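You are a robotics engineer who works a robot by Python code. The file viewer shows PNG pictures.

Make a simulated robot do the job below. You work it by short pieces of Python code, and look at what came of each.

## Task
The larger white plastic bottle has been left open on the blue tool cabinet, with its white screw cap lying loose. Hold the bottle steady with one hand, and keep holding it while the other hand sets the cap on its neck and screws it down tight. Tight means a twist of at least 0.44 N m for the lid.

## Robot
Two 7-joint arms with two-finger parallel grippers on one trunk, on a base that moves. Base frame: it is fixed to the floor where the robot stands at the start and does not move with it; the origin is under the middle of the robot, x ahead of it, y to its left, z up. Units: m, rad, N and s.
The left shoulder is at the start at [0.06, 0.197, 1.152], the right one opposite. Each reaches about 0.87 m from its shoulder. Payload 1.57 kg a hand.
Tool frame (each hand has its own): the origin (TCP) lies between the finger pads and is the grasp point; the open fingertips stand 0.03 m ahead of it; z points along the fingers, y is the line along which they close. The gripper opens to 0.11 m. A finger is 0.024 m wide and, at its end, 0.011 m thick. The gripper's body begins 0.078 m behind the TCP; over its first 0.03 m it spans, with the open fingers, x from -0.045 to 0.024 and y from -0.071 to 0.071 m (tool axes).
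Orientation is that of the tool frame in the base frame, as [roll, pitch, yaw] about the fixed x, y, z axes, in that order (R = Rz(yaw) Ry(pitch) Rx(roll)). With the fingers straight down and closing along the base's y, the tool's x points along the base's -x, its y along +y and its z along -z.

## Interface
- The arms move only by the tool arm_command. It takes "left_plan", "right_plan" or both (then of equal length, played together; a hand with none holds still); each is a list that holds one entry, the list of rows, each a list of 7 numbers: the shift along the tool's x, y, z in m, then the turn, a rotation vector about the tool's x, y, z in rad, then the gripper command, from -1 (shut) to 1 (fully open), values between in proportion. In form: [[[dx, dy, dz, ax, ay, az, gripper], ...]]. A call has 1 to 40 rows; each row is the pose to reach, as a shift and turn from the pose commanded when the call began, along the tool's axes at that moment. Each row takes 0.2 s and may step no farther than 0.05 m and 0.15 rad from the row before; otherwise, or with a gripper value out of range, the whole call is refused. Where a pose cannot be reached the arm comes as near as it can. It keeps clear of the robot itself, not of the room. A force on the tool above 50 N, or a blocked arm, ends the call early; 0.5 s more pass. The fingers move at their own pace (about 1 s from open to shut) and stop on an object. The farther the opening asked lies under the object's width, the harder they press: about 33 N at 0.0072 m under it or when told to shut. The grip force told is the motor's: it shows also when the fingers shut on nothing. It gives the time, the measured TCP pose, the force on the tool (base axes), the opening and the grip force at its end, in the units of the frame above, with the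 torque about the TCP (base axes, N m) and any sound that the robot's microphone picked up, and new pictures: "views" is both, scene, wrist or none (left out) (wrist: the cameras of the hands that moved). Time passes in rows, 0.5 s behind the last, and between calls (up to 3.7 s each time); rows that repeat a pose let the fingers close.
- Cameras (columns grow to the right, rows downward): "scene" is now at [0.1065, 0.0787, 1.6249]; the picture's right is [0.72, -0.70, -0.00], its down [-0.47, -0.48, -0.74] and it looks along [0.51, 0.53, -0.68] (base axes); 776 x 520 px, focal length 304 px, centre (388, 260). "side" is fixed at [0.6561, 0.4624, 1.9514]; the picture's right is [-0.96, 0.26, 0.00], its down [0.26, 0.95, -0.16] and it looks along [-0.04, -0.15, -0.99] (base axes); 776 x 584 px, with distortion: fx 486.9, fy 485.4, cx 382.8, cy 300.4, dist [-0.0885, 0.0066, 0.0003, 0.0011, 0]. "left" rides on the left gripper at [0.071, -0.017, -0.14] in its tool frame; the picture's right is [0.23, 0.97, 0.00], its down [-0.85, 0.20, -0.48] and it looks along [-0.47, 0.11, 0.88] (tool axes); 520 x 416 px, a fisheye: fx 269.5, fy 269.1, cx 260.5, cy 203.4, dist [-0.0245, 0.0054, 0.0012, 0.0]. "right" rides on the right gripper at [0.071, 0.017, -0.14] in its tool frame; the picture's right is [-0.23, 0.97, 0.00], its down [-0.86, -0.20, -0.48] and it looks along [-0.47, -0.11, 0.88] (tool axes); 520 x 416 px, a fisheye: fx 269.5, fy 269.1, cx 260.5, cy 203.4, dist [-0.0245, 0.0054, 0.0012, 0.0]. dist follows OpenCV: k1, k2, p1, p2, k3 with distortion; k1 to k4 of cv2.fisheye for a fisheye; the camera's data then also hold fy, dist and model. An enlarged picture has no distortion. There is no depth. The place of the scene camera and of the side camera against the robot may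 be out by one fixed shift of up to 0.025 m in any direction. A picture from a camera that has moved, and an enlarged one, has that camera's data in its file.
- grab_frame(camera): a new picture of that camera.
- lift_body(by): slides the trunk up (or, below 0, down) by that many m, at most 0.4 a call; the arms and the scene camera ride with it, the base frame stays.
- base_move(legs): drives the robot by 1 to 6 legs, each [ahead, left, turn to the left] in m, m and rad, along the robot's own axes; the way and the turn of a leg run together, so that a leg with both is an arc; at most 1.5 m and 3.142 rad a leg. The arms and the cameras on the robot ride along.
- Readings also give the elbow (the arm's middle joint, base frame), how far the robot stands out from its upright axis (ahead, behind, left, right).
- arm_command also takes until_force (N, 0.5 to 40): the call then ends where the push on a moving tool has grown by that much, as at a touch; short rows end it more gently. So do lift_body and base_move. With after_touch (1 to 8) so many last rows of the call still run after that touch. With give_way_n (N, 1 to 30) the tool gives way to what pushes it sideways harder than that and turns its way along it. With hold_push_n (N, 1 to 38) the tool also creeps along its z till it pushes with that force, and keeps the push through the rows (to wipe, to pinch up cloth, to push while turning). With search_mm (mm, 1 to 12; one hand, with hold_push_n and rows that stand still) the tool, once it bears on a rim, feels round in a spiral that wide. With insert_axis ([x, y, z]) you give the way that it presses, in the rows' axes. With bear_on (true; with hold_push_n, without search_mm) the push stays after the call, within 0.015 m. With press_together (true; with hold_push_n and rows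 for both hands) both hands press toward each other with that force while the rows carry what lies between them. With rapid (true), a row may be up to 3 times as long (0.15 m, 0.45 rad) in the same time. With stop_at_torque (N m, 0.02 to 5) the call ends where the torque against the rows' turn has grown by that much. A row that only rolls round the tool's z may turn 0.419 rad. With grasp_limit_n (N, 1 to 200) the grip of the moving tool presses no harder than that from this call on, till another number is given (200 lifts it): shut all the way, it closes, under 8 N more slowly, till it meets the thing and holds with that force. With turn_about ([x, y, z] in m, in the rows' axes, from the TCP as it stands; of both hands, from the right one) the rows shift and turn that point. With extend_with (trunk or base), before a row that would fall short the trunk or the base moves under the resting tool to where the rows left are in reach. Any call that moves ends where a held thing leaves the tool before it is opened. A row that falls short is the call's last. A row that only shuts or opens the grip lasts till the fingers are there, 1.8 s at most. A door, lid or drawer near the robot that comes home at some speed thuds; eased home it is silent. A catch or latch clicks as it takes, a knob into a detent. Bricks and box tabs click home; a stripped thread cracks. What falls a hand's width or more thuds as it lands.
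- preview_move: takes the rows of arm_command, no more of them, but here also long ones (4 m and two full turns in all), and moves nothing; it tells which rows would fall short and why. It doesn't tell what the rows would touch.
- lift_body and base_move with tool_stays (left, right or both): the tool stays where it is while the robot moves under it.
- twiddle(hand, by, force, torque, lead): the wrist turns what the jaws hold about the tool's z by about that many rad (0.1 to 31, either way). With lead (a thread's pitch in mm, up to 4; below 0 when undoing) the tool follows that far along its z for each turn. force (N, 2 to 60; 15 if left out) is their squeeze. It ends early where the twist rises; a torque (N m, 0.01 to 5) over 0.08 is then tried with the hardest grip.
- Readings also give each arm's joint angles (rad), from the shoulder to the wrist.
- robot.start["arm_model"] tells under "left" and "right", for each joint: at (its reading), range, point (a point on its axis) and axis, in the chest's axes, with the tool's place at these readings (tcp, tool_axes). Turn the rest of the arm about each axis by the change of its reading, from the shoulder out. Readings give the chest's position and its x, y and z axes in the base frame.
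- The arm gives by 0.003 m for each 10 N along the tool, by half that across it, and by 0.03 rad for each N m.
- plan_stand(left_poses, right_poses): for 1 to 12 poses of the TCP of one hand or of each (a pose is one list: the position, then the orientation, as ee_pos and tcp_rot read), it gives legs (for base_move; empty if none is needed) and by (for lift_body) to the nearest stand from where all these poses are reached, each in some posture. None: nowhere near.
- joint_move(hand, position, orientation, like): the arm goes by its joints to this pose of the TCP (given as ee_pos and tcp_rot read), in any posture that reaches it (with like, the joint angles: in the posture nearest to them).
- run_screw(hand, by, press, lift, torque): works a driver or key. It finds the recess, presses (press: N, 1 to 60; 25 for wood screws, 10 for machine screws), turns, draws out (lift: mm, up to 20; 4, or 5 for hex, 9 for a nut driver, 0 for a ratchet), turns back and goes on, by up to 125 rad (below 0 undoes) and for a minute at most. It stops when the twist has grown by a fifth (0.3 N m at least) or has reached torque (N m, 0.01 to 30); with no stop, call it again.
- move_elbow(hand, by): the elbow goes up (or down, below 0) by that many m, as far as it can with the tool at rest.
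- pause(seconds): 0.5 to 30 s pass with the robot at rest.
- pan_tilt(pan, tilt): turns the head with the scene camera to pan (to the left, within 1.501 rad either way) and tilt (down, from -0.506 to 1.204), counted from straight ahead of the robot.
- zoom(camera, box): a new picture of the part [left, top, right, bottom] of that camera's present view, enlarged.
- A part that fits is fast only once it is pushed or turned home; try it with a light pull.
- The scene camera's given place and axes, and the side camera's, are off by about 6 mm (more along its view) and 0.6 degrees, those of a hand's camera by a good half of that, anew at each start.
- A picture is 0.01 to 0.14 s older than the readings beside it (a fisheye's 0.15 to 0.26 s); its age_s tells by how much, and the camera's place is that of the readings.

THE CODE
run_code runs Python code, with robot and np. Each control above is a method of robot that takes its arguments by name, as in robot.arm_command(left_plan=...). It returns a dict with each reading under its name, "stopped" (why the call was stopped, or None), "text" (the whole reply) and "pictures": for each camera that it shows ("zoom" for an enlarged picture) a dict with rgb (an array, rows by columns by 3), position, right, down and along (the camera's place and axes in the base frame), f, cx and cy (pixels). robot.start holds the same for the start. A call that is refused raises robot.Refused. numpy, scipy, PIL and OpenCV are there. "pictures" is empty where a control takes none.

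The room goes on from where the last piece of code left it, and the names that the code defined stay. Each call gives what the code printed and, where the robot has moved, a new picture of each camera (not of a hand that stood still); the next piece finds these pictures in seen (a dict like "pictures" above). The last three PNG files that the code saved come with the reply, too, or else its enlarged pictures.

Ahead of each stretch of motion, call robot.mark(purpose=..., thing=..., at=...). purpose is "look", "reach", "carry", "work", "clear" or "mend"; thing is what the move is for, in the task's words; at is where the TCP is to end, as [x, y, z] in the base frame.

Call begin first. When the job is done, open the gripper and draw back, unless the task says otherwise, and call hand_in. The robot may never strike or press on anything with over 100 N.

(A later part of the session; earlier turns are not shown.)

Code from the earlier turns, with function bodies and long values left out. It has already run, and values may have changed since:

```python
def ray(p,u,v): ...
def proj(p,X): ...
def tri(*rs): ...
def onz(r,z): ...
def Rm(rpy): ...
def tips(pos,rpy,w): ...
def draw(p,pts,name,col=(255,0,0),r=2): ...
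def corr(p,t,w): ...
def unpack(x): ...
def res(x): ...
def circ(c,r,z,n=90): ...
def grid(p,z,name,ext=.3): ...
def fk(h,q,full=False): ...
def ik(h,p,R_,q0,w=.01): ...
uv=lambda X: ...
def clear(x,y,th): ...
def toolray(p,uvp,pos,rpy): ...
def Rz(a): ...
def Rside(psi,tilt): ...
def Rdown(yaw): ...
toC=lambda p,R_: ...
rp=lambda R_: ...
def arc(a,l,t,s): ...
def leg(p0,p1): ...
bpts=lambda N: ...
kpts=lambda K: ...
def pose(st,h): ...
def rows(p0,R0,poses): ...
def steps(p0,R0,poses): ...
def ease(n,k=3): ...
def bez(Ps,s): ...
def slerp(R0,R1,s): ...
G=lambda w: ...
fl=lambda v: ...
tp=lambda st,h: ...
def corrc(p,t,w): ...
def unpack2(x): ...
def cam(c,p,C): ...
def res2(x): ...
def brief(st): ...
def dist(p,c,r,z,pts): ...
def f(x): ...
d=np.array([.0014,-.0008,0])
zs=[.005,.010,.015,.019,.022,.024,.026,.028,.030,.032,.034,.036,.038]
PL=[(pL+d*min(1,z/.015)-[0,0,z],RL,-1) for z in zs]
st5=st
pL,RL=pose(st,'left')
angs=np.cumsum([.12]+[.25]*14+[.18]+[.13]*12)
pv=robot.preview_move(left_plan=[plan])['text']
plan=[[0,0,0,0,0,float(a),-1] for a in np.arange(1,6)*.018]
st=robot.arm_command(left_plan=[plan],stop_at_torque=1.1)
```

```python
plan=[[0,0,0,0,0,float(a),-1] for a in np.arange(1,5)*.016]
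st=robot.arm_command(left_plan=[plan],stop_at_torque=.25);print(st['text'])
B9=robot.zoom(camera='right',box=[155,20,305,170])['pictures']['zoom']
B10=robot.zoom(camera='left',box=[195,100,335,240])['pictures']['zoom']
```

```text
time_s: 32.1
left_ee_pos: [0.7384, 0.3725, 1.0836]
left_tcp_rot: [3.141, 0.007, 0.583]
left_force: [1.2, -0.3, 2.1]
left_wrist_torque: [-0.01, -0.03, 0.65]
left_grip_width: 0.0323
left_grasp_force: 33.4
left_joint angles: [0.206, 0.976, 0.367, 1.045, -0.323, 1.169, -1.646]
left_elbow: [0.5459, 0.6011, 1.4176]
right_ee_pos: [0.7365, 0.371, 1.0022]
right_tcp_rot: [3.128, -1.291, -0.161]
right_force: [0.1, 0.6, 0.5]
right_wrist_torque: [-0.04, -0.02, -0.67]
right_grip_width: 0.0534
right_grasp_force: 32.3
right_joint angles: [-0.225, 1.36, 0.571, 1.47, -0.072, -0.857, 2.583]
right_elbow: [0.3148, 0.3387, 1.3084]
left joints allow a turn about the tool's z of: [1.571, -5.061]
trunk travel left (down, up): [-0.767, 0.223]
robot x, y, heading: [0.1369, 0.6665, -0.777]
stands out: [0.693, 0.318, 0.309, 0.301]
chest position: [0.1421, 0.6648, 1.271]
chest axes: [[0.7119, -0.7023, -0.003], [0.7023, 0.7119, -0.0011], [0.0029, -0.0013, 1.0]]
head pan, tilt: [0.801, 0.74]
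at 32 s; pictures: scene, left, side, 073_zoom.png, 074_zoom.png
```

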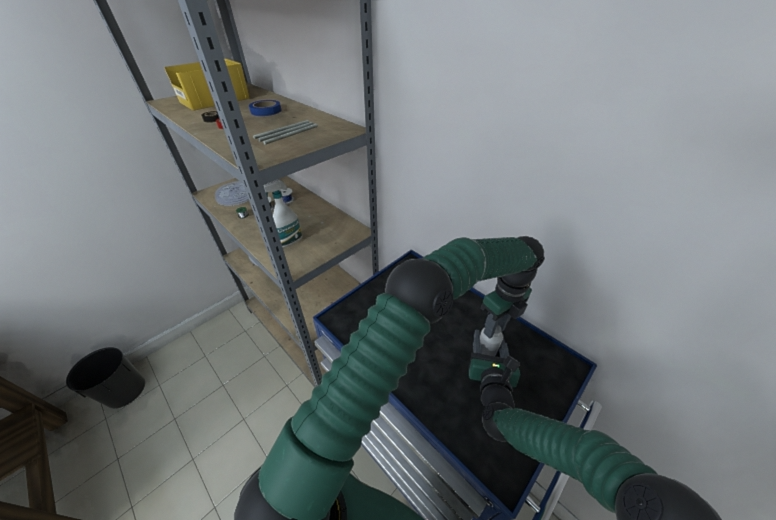

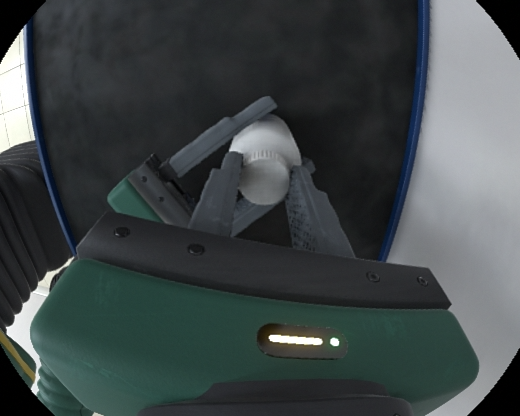

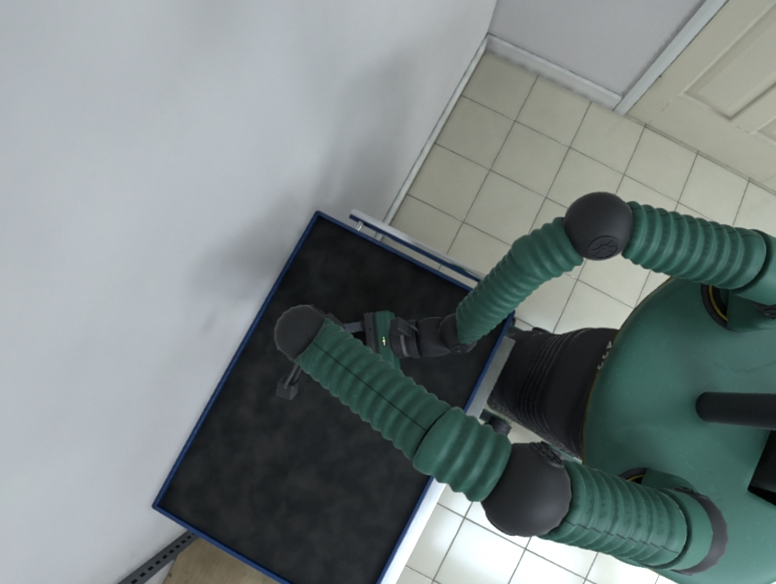

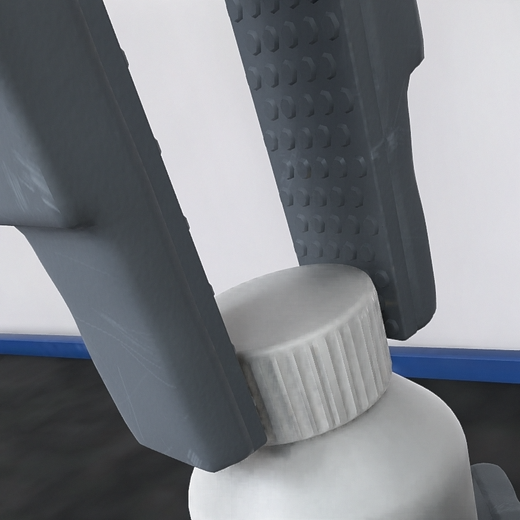

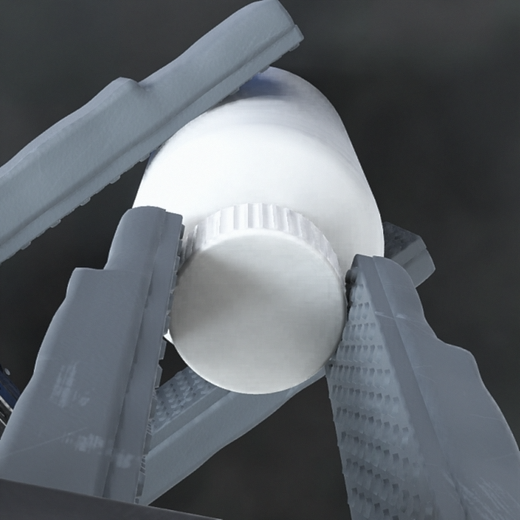

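```python
pL,RL=pose(st,'left')
endL=pL+np.array([-.06,.11,.10])
robot.mark(purpose='clear',thing='white screw cap',at=fl(endL))
PL=[(pL,RL,G(.06))]+[(bez([pL,pL+[0,0,.06],pL+[0,0,.09],endL],s),RL,G(.06)) for s in ease(8,2)]
st=robot.arm_command(left_plan=[rows(pL,RL,PL)]);brief(st)
if not st['stopped']:
    pR,RR=pose(st,'right')
    endR=pR-.125*RR[:,2]+[0,0,.02]
    robot.mark(purpose='clear',thing='larger white plastic bottle',at=fl(endR))
    PR=[(pR,RR,G(.085))]+[(pR+(endR-pR)*s,RR,G(.085)+(1-G(.085))*s) for s in ease(7,2)]
    st=robot.arm_command(right_plan=[rows(pR,RR,PR)]);print(st['text'])
E1=robot.zoom(camera='right',box=[185,70,325,210])['pictures']['zoom']
E2=robot.zoom(camera='side',box=[291,310,371,390])['pictures']['zoom']
E3=robot.zoom(camera='scene',box=[450,305,530,375])['pictures']['zoom']
```

```text
left [0.6793, 0.4823, 1.182] [3.141, 0.009, 0.583] F [1.1, -0.2, 0.7] T [0.04, 0.01, -0.02] w 0.0593 0.1 [0.438, 0.464, 0.428, 1.618, -0.202, 1.105, -1.738]
right [0.7381, 0.3713, 1.0019] [3.138, -1.289, -0.149] F [-0.2, -0.2, 0.4] T [0.01, 0.0, -0.01] w 0.0534 32.5 [-0.213, 1.361, 0.572, 1.466, -0.105, -0.84, 2.599]
stopped: None [0.1423, 0.6646, 1.2723] []
time_s: 38.0
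left_ee_pos: [0.6788, 0.4825, 1.1825]
left_tcp_rot: [-3.141, 0.009, 0.583]
left_force: [-0.6, 0.3, -0.6]
left_wrist_torque: [0.01, -0.01, 0.0]
left_grip_width: 0.0593
left_grasp_force: 0.0
left_joint angles: [0.438, 0.464, 0.428, 1.614, -0.202, 1.108, -1.738]
left_elbow: [0.471, 0.6948, 1.5324]
right_ee_pos: [0.618, 0.3893, 1.0552]
right_tcp_rot: [3.14, -1.286, -0.155]
right_force: [0.0, -0.8, -0.8]
right_wrist_torque: [0.0, 0.01, -0.04]
right_grip_width: 0.1083
right_grasp_force: 0.1
right_joint angles: [-0.049, 1.093, 0.611, 2.073, -0.084, -1.134, 2.59]
right_elbow: [0.2715, 0.3049, 1.3901]
right joints allow a turn about the tool's z of: [1.571, -1.396]
trunk travel left (down, up): [-0.767, 0.223]
robot x, y, heading: [0.1368, 0.6665, -0.777]
stands out: [0.6, 0.318, 0.347, 0.301]
chest position: [0.1418, 0.6643, 1.2709]
chest axes: [[0.7119, -0.7023, -0.0025], [0.7023, 0.7119, -0.001], [0.0025, -0.0011, 1.0]]
head pan, tilt: [0.801, 0.74]
at 38 s; pictures: scene, right, left, side, 078_zoom.png, 079_zoom.png, 080_zoom.png
```

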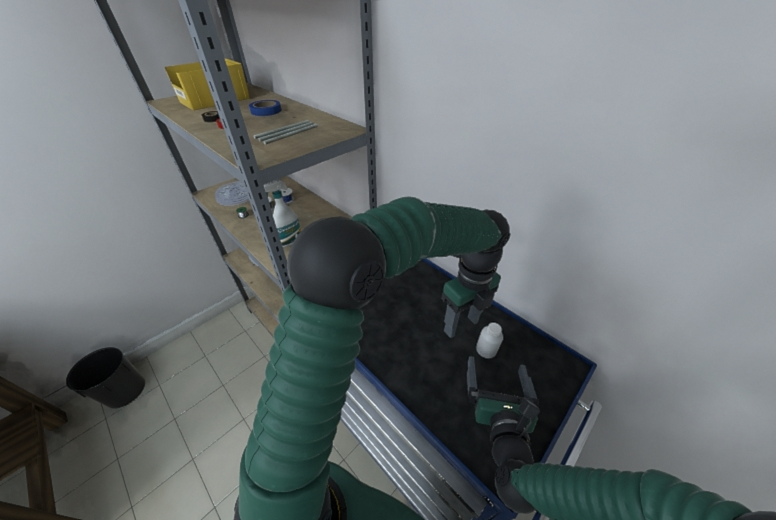

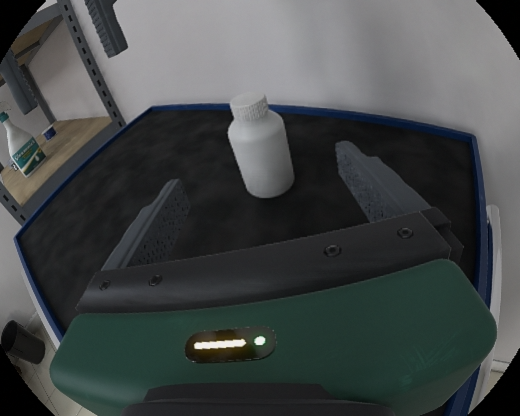

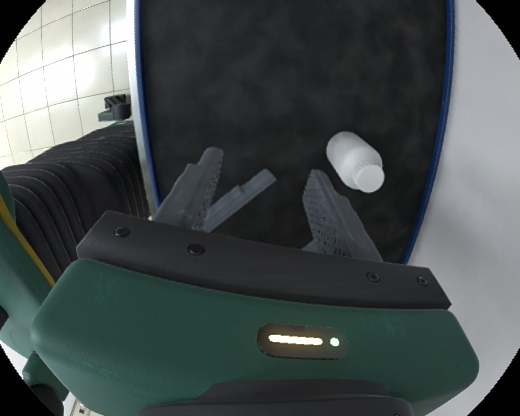

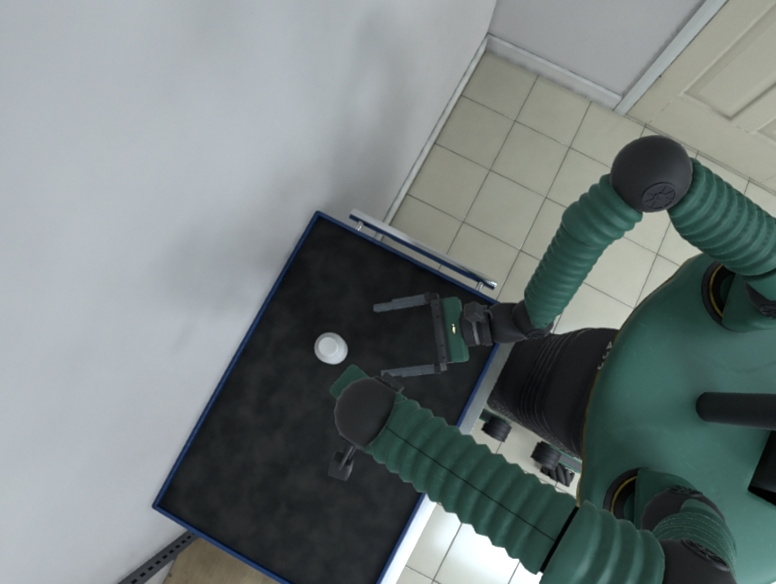

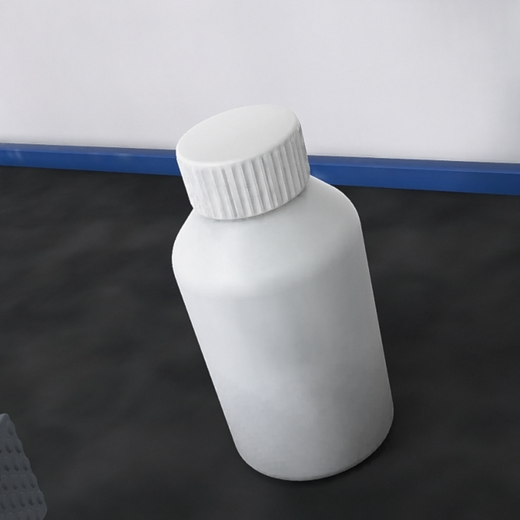

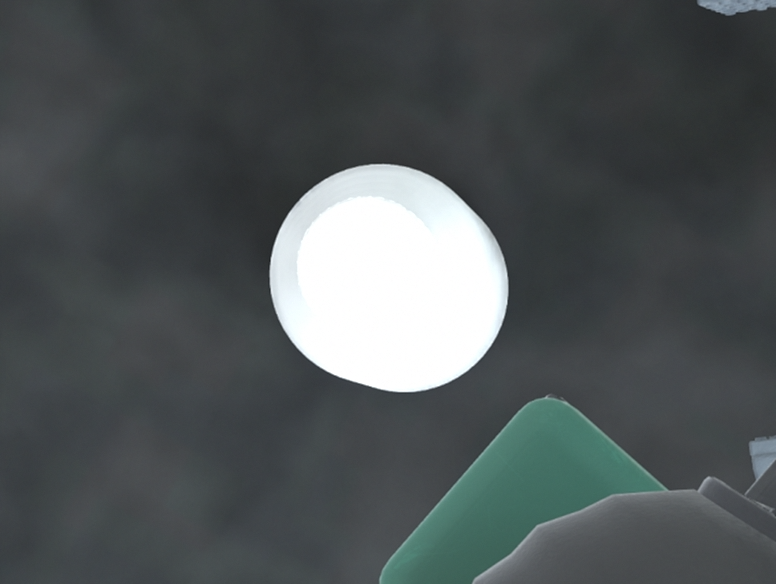

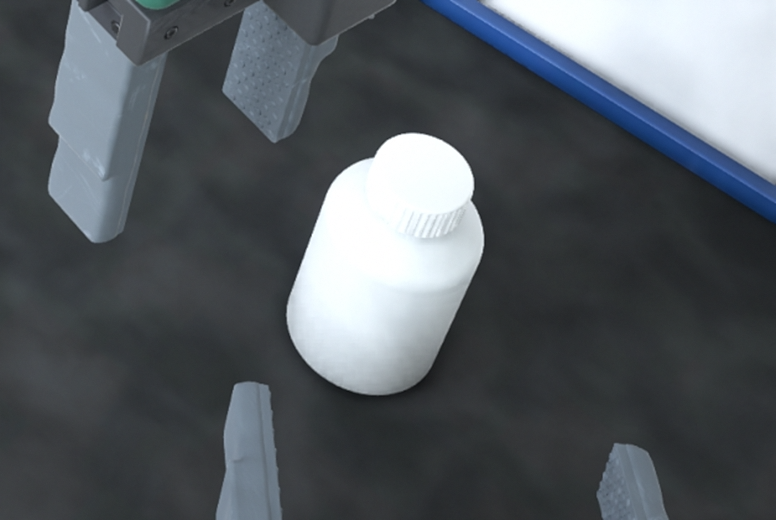

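Request:
hand_in()

```text
Handed in.
```

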